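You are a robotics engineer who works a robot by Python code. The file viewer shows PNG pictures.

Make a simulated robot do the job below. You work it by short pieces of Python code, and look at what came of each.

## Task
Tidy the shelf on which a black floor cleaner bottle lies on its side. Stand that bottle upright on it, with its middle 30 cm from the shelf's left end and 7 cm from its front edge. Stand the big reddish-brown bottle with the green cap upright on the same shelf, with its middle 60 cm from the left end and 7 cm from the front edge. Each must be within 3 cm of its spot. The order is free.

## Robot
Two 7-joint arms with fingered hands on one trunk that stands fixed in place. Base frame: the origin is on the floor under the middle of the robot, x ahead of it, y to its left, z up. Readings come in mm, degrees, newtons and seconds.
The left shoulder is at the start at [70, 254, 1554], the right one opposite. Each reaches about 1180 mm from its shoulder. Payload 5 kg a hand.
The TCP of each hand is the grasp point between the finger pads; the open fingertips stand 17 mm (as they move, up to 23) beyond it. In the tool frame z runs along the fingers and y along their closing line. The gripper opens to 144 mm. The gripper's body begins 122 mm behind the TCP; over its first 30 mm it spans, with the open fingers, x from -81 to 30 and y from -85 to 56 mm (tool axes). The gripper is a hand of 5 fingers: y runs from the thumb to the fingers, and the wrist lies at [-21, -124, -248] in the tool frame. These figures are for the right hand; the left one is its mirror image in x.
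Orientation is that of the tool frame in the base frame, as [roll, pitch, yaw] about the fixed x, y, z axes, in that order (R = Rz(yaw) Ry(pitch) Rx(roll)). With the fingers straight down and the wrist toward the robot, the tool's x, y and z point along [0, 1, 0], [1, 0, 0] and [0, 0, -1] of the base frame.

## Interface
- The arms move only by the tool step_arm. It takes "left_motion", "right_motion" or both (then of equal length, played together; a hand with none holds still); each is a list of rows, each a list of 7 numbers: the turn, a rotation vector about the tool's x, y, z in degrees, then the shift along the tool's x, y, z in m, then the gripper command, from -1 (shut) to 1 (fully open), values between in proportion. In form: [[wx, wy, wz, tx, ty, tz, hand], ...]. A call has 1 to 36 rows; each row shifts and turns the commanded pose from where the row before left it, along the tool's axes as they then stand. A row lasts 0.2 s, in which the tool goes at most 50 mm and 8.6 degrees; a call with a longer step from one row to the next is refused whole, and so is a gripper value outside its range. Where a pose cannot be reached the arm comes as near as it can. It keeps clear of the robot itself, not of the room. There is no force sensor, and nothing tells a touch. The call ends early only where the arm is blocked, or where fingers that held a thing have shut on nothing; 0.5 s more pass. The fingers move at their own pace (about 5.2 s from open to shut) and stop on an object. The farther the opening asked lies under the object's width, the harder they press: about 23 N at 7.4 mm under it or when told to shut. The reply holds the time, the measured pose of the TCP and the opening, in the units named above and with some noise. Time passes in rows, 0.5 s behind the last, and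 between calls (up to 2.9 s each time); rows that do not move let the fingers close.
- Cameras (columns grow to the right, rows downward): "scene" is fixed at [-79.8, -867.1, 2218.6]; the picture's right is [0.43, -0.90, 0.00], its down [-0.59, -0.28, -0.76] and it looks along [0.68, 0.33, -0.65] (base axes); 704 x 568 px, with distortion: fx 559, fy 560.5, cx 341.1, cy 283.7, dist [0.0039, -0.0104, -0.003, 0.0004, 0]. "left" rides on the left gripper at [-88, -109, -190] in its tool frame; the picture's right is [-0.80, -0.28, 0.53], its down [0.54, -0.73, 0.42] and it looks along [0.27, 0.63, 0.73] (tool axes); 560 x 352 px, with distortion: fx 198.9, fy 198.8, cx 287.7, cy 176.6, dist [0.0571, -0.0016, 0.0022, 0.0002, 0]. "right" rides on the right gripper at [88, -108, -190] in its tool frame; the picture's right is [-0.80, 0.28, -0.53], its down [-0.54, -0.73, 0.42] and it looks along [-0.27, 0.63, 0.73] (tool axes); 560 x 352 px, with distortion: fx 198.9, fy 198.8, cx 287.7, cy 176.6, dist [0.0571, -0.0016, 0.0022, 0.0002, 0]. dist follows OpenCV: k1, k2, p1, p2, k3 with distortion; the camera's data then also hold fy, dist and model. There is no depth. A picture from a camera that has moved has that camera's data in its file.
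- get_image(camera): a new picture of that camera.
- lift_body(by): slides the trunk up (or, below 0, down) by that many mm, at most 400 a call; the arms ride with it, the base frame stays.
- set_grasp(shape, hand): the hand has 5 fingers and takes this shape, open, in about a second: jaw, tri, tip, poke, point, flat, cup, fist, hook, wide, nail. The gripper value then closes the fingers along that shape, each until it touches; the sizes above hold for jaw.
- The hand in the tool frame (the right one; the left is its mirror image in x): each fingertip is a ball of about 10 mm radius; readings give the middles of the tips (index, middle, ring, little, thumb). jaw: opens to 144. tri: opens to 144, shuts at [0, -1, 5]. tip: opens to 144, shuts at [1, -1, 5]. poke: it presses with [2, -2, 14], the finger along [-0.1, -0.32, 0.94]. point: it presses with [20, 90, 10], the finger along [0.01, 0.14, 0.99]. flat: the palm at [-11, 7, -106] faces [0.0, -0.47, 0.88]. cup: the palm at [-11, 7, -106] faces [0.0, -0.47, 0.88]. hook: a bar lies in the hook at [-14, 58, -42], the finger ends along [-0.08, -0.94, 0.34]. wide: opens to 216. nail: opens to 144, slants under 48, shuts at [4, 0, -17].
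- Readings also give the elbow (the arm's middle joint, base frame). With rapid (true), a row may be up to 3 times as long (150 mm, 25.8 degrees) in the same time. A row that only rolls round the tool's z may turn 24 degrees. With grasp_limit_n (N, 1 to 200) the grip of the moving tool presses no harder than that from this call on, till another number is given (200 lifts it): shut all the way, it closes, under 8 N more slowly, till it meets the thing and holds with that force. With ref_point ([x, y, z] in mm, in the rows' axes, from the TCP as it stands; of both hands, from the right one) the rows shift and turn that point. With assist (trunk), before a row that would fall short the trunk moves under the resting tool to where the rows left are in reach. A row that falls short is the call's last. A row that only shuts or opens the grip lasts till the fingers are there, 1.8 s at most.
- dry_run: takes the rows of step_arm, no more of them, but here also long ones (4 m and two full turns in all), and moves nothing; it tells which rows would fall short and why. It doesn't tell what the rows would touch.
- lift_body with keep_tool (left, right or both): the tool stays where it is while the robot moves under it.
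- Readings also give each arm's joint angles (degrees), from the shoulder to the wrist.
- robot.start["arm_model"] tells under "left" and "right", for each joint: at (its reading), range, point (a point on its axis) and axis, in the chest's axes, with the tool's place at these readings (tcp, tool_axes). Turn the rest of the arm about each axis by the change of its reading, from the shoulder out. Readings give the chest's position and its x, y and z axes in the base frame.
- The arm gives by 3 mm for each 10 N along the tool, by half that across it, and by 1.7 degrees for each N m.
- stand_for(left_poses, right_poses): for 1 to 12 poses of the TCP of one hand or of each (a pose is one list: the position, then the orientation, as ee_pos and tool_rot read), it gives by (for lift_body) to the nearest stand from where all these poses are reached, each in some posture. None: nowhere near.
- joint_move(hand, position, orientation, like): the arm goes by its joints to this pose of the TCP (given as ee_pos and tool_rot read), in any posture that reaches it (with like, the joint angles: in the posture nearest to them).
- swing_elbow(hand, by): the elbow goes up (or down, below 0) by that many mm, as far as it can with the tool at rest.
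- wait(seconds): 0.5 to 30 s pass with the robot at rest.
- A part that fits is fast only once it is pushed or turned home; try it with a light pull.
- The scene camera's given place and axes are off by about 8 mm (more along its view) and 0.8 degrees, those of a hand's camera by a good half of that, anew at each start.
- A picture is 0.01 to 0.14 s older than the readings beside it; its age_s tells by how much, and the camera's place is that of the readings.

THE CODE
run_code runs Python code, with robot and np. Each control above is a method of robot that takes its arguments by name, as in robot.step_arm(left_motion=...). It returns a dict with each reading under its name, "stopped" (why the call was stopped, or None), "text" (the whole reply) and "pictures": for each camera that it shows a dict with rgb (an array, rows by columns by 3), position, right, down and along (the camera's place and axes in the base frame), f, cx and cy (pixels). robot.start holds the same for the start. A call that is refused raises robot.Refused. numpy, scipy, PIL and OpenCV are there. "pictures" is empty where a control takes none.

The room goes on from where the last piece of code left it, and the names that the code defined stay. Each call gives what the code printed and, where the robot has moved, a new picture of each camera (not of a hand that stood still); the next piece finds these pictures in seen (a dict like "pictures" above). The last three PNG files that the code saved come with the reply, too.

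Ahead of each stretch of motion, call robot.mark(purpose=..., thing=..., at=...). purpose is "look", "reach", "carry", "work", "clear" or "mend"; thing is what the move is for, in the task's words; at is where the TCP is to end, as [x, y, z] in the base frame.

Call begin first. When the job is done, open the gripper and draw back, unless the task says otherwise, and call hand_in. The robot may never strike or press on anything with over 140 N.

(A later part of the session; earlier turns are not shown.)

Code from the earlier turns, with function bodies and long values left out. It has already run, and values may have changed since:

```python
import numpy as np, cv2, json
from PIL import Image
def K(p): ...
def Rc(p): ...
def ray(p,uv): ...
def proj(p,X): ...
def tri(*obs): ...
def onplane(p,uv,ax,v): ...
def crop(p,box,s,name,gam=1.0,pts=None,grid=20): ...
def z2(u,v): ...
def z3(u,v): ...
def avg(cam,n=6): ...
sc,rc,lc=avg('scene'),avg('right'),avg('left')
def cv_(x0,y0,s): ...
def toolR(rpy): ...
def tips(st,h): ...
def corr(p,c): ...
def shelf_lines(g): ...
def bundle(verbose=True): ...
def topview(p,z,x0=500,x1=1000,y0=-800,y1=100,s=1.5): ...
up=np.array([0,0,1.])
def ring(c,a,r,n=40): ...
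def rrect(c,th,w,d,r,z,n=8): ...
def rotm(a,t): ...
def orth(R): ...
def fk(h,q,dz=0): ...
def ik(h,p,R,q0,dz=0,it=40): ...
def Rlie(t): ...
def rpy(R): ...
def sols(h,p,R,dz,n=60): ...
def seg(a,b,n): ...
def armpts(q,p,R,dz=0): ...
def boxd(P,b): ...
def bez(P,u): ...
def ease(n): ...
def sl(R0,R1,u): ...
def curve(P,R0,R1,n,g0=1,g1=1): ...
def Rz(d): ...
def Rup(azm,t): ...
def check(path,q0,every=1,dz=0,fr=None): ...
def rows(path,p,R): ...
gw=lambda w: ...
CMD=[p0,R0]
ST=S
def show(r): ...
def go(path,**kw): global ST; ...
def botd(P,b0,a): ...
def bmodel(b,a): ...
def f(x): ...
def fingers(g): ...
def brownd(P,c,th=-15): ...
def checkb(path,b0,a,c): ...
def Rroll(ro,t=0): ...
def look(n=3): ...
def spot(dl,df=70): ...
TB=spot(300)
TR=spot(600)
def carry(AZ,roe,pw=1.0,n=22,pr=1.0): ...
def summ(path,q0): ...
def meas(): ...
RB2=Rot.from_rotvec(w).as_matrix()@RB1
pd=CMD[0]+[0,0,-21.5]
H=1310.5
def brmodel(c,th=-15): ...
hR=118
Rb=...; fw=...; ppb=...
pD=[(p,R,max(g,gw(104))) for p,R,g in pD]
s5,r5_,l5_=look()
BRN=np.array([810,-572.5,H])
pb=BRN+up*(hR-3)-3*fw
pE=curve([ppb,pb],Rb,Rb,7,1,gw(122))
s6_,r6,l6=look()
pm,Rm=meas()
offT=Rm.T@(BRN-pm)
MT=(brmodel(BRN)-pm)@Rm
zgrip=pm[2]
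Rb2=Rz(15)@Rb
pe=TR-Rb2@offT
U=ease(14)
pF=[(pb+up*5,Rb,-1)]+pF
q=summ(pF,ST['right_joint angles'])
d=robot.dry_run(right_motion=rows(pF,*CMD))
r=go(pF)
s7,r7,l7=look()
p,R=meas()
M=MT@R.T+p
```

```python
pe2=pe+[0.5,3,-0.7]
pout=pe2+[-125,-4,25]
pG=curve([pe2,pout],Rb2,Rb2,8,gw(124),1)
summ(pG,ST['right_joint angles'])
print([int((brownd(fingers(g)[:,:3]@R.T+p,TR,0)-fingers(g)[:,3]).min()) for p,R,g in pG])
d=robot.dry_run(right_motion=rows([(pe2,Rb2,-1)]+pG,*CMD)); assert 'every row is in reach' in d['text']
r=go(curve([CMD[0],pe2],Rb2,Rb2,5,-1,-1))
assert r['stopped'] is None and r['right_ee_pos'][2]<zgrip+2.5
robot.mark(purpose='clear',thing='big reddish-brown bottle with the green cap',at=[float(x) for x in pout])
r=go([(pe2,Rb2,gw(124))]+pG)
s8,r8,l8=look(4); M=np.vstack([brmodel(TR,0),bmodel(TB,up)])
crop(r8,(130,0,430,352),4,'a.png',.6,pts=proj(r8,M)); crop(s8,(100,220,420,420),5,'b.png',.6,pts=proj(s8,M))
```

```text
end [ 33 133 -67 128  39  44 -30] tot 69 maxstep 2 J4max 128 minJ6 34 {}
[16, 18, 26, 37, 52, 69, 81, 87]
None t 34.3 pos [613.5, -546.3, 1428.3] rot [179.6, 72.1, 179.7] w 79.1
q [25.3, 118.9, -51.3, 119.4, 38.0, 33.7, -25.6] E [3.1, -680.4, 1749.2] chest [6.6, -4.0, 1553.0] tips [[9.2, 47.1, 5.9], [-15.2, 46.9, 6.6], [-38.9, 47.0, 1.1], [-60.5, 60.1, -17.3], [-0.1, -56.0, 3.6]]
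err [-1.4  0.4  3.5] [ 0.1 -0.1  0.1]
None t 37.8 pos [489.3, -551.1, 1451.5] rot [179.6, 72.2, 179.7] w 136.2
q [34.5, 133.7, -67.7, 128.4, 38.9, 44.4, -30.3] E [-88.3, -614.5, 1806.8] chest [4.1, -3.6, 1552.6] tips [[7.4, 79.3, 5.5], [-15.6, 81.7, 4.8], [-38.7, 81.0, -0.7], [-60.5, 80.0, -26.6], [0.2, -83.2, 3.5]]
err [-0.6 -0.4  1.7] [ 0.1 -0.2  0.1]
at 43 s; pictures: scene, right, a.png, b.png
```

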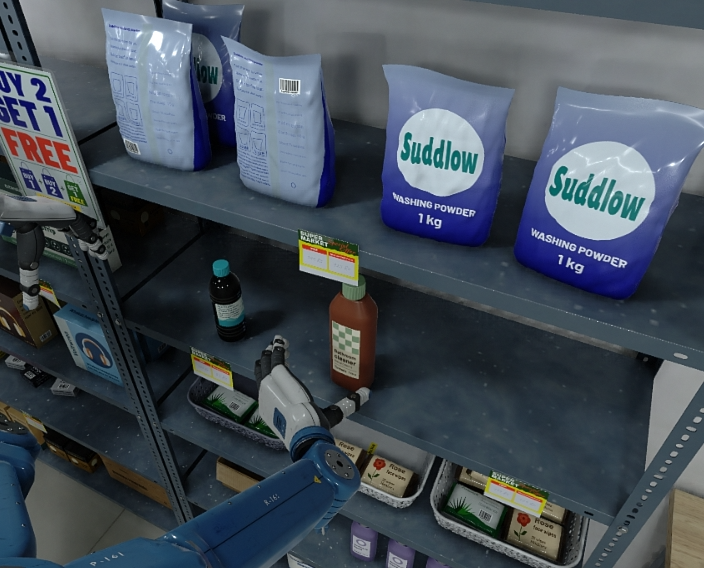

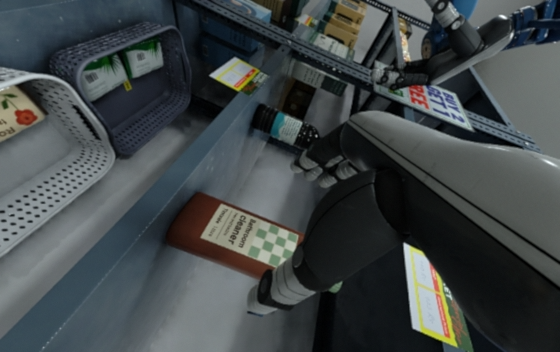

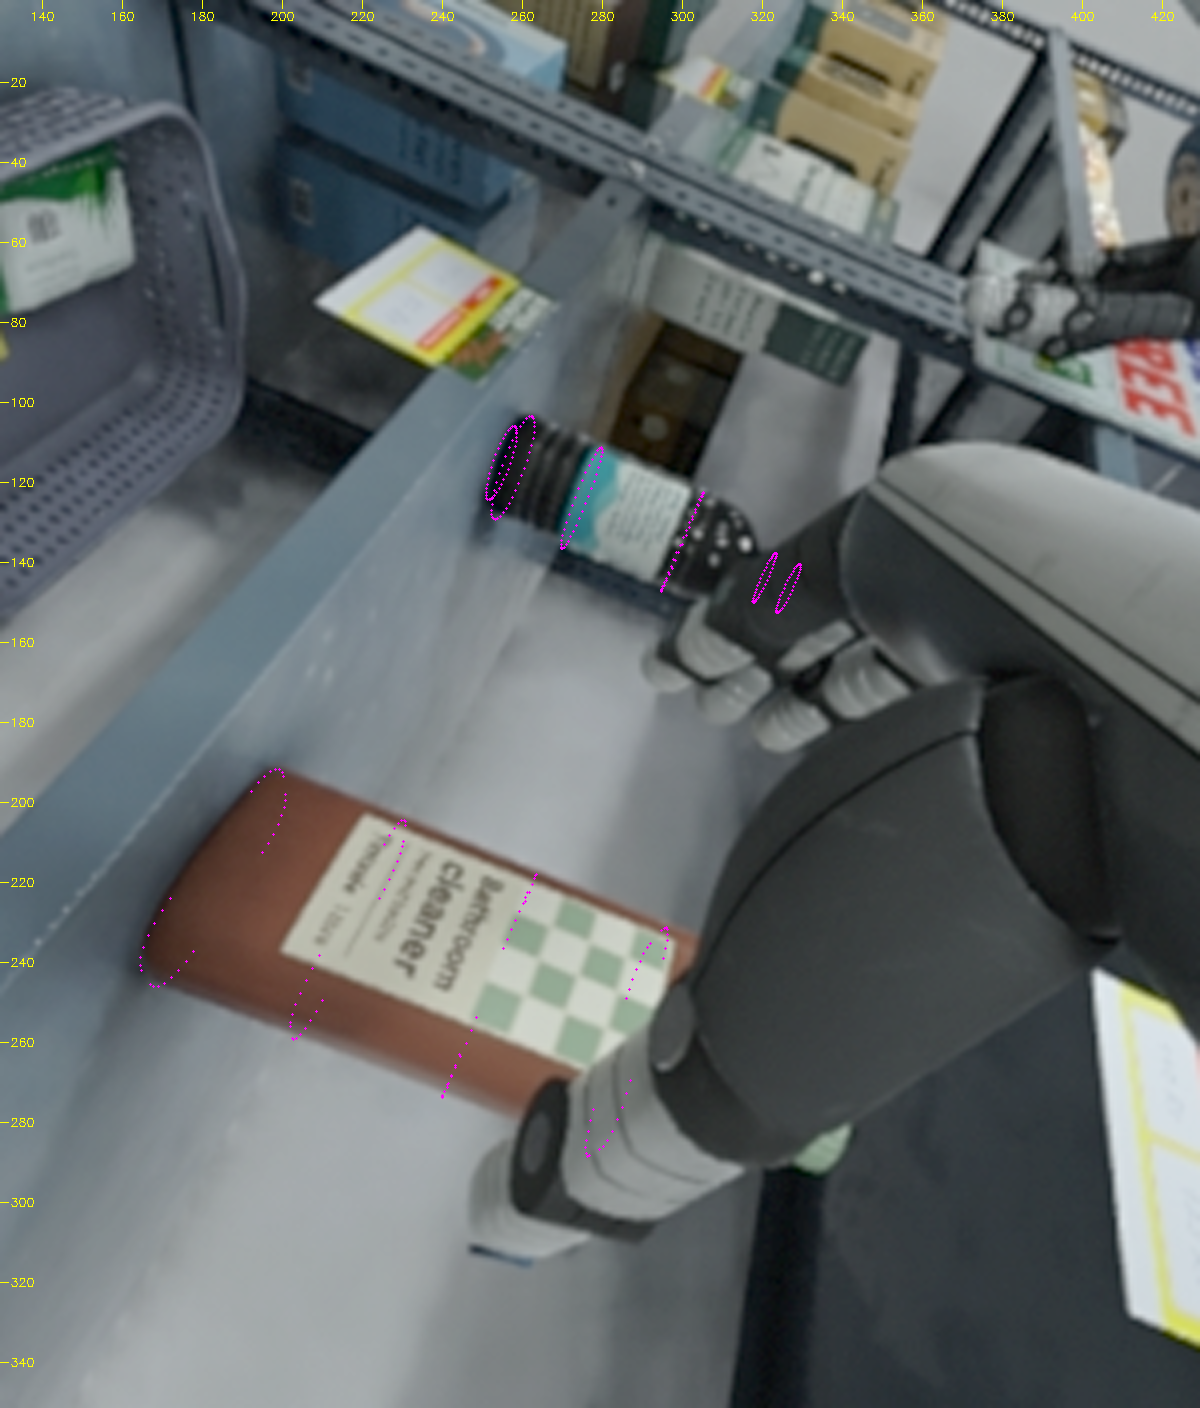

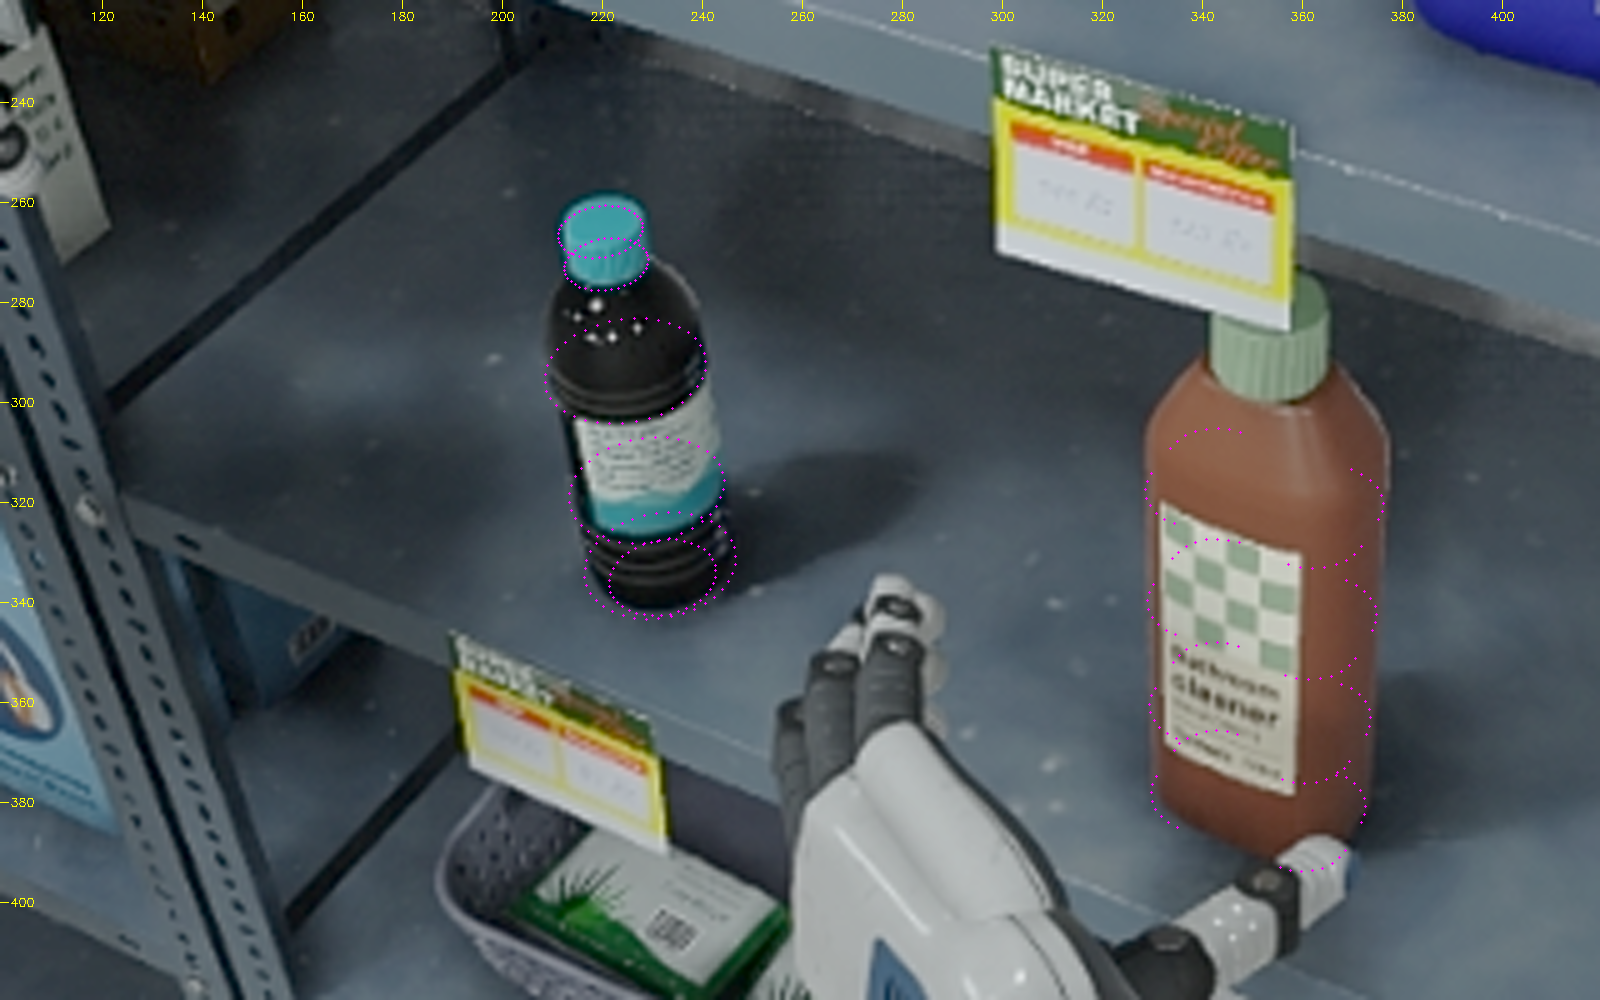

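```python
s9,r9,l9=look(4); sE=cv_(100,220,5); rF=cv_(130,0,4); lE=cv_(300,0,6)
le=np.mean([onplane(s9,sE(*u),2,H)[1] for u in [(118,412),(505,80)]]); fe=np.mean([onplane(s9,sE(*u),2,H)[0] for u in [(700,738),(1050,868)]])
bk=tri((s9,sE(603,220)),(l9,lE(340,403)))[0]
a=tri((s9,sE(1164,742)),(r9,rF(362,814)))[0]; b=tri((s9,sE(1295,795)),(r9,rF(281,949)))[0]; br=(a+b)/2+[27,0,0]
print('left end',le,'front',fe); print('black',le-bk[1],bk[0]-fe); print('brown',le-br[1],br[0]-fe)
print('still',np.abs(s9['rgb'][250:400,200:385].astype(int)-s8['rgb'][250:400,200:385]).mean())
Image.fromarray(np.hstack([s9['rgb'],np.clip(np.abs(s9['rgb'].astype(int)-sc['rgb'])*4,0,255).astype(np.uint8)])).save('a.png')
```

```text
left end 50.91538090587039 front 545.7170469152322
black 300.1907011303664 72.06182134263508
brown 596.5480597844663 75.5716777700843
still 0.5157117117117117
at 49 s; pictures: a.png
```

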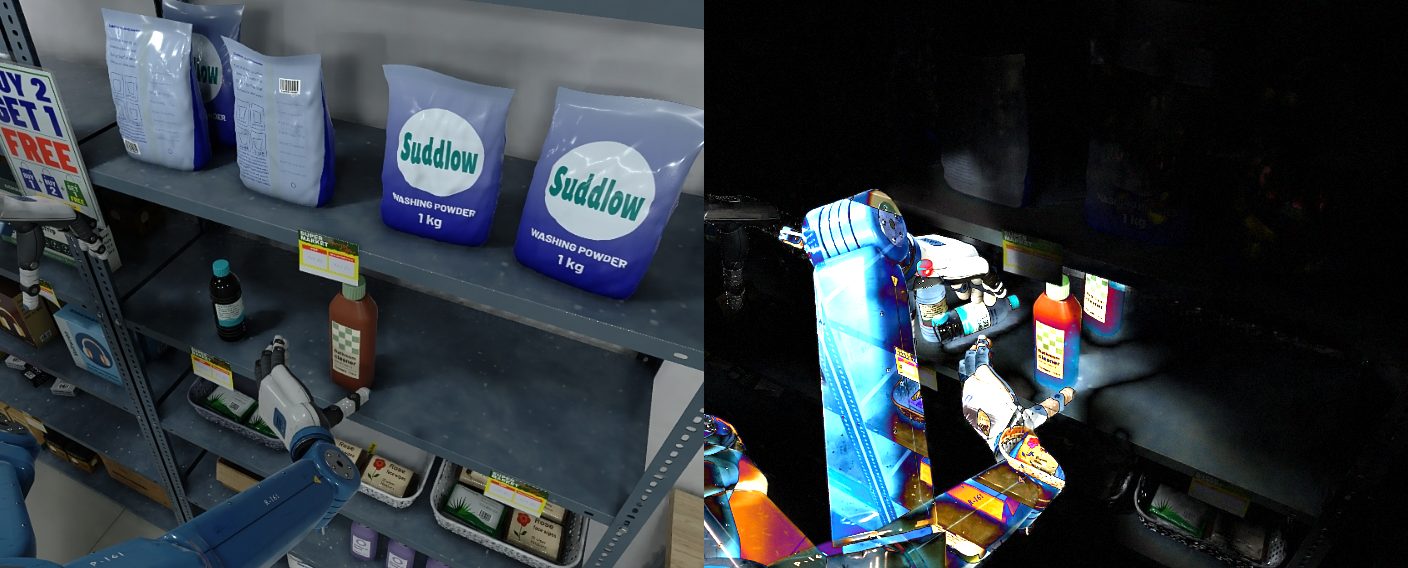

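Request:
hand_in()

```text
Handed in.
```

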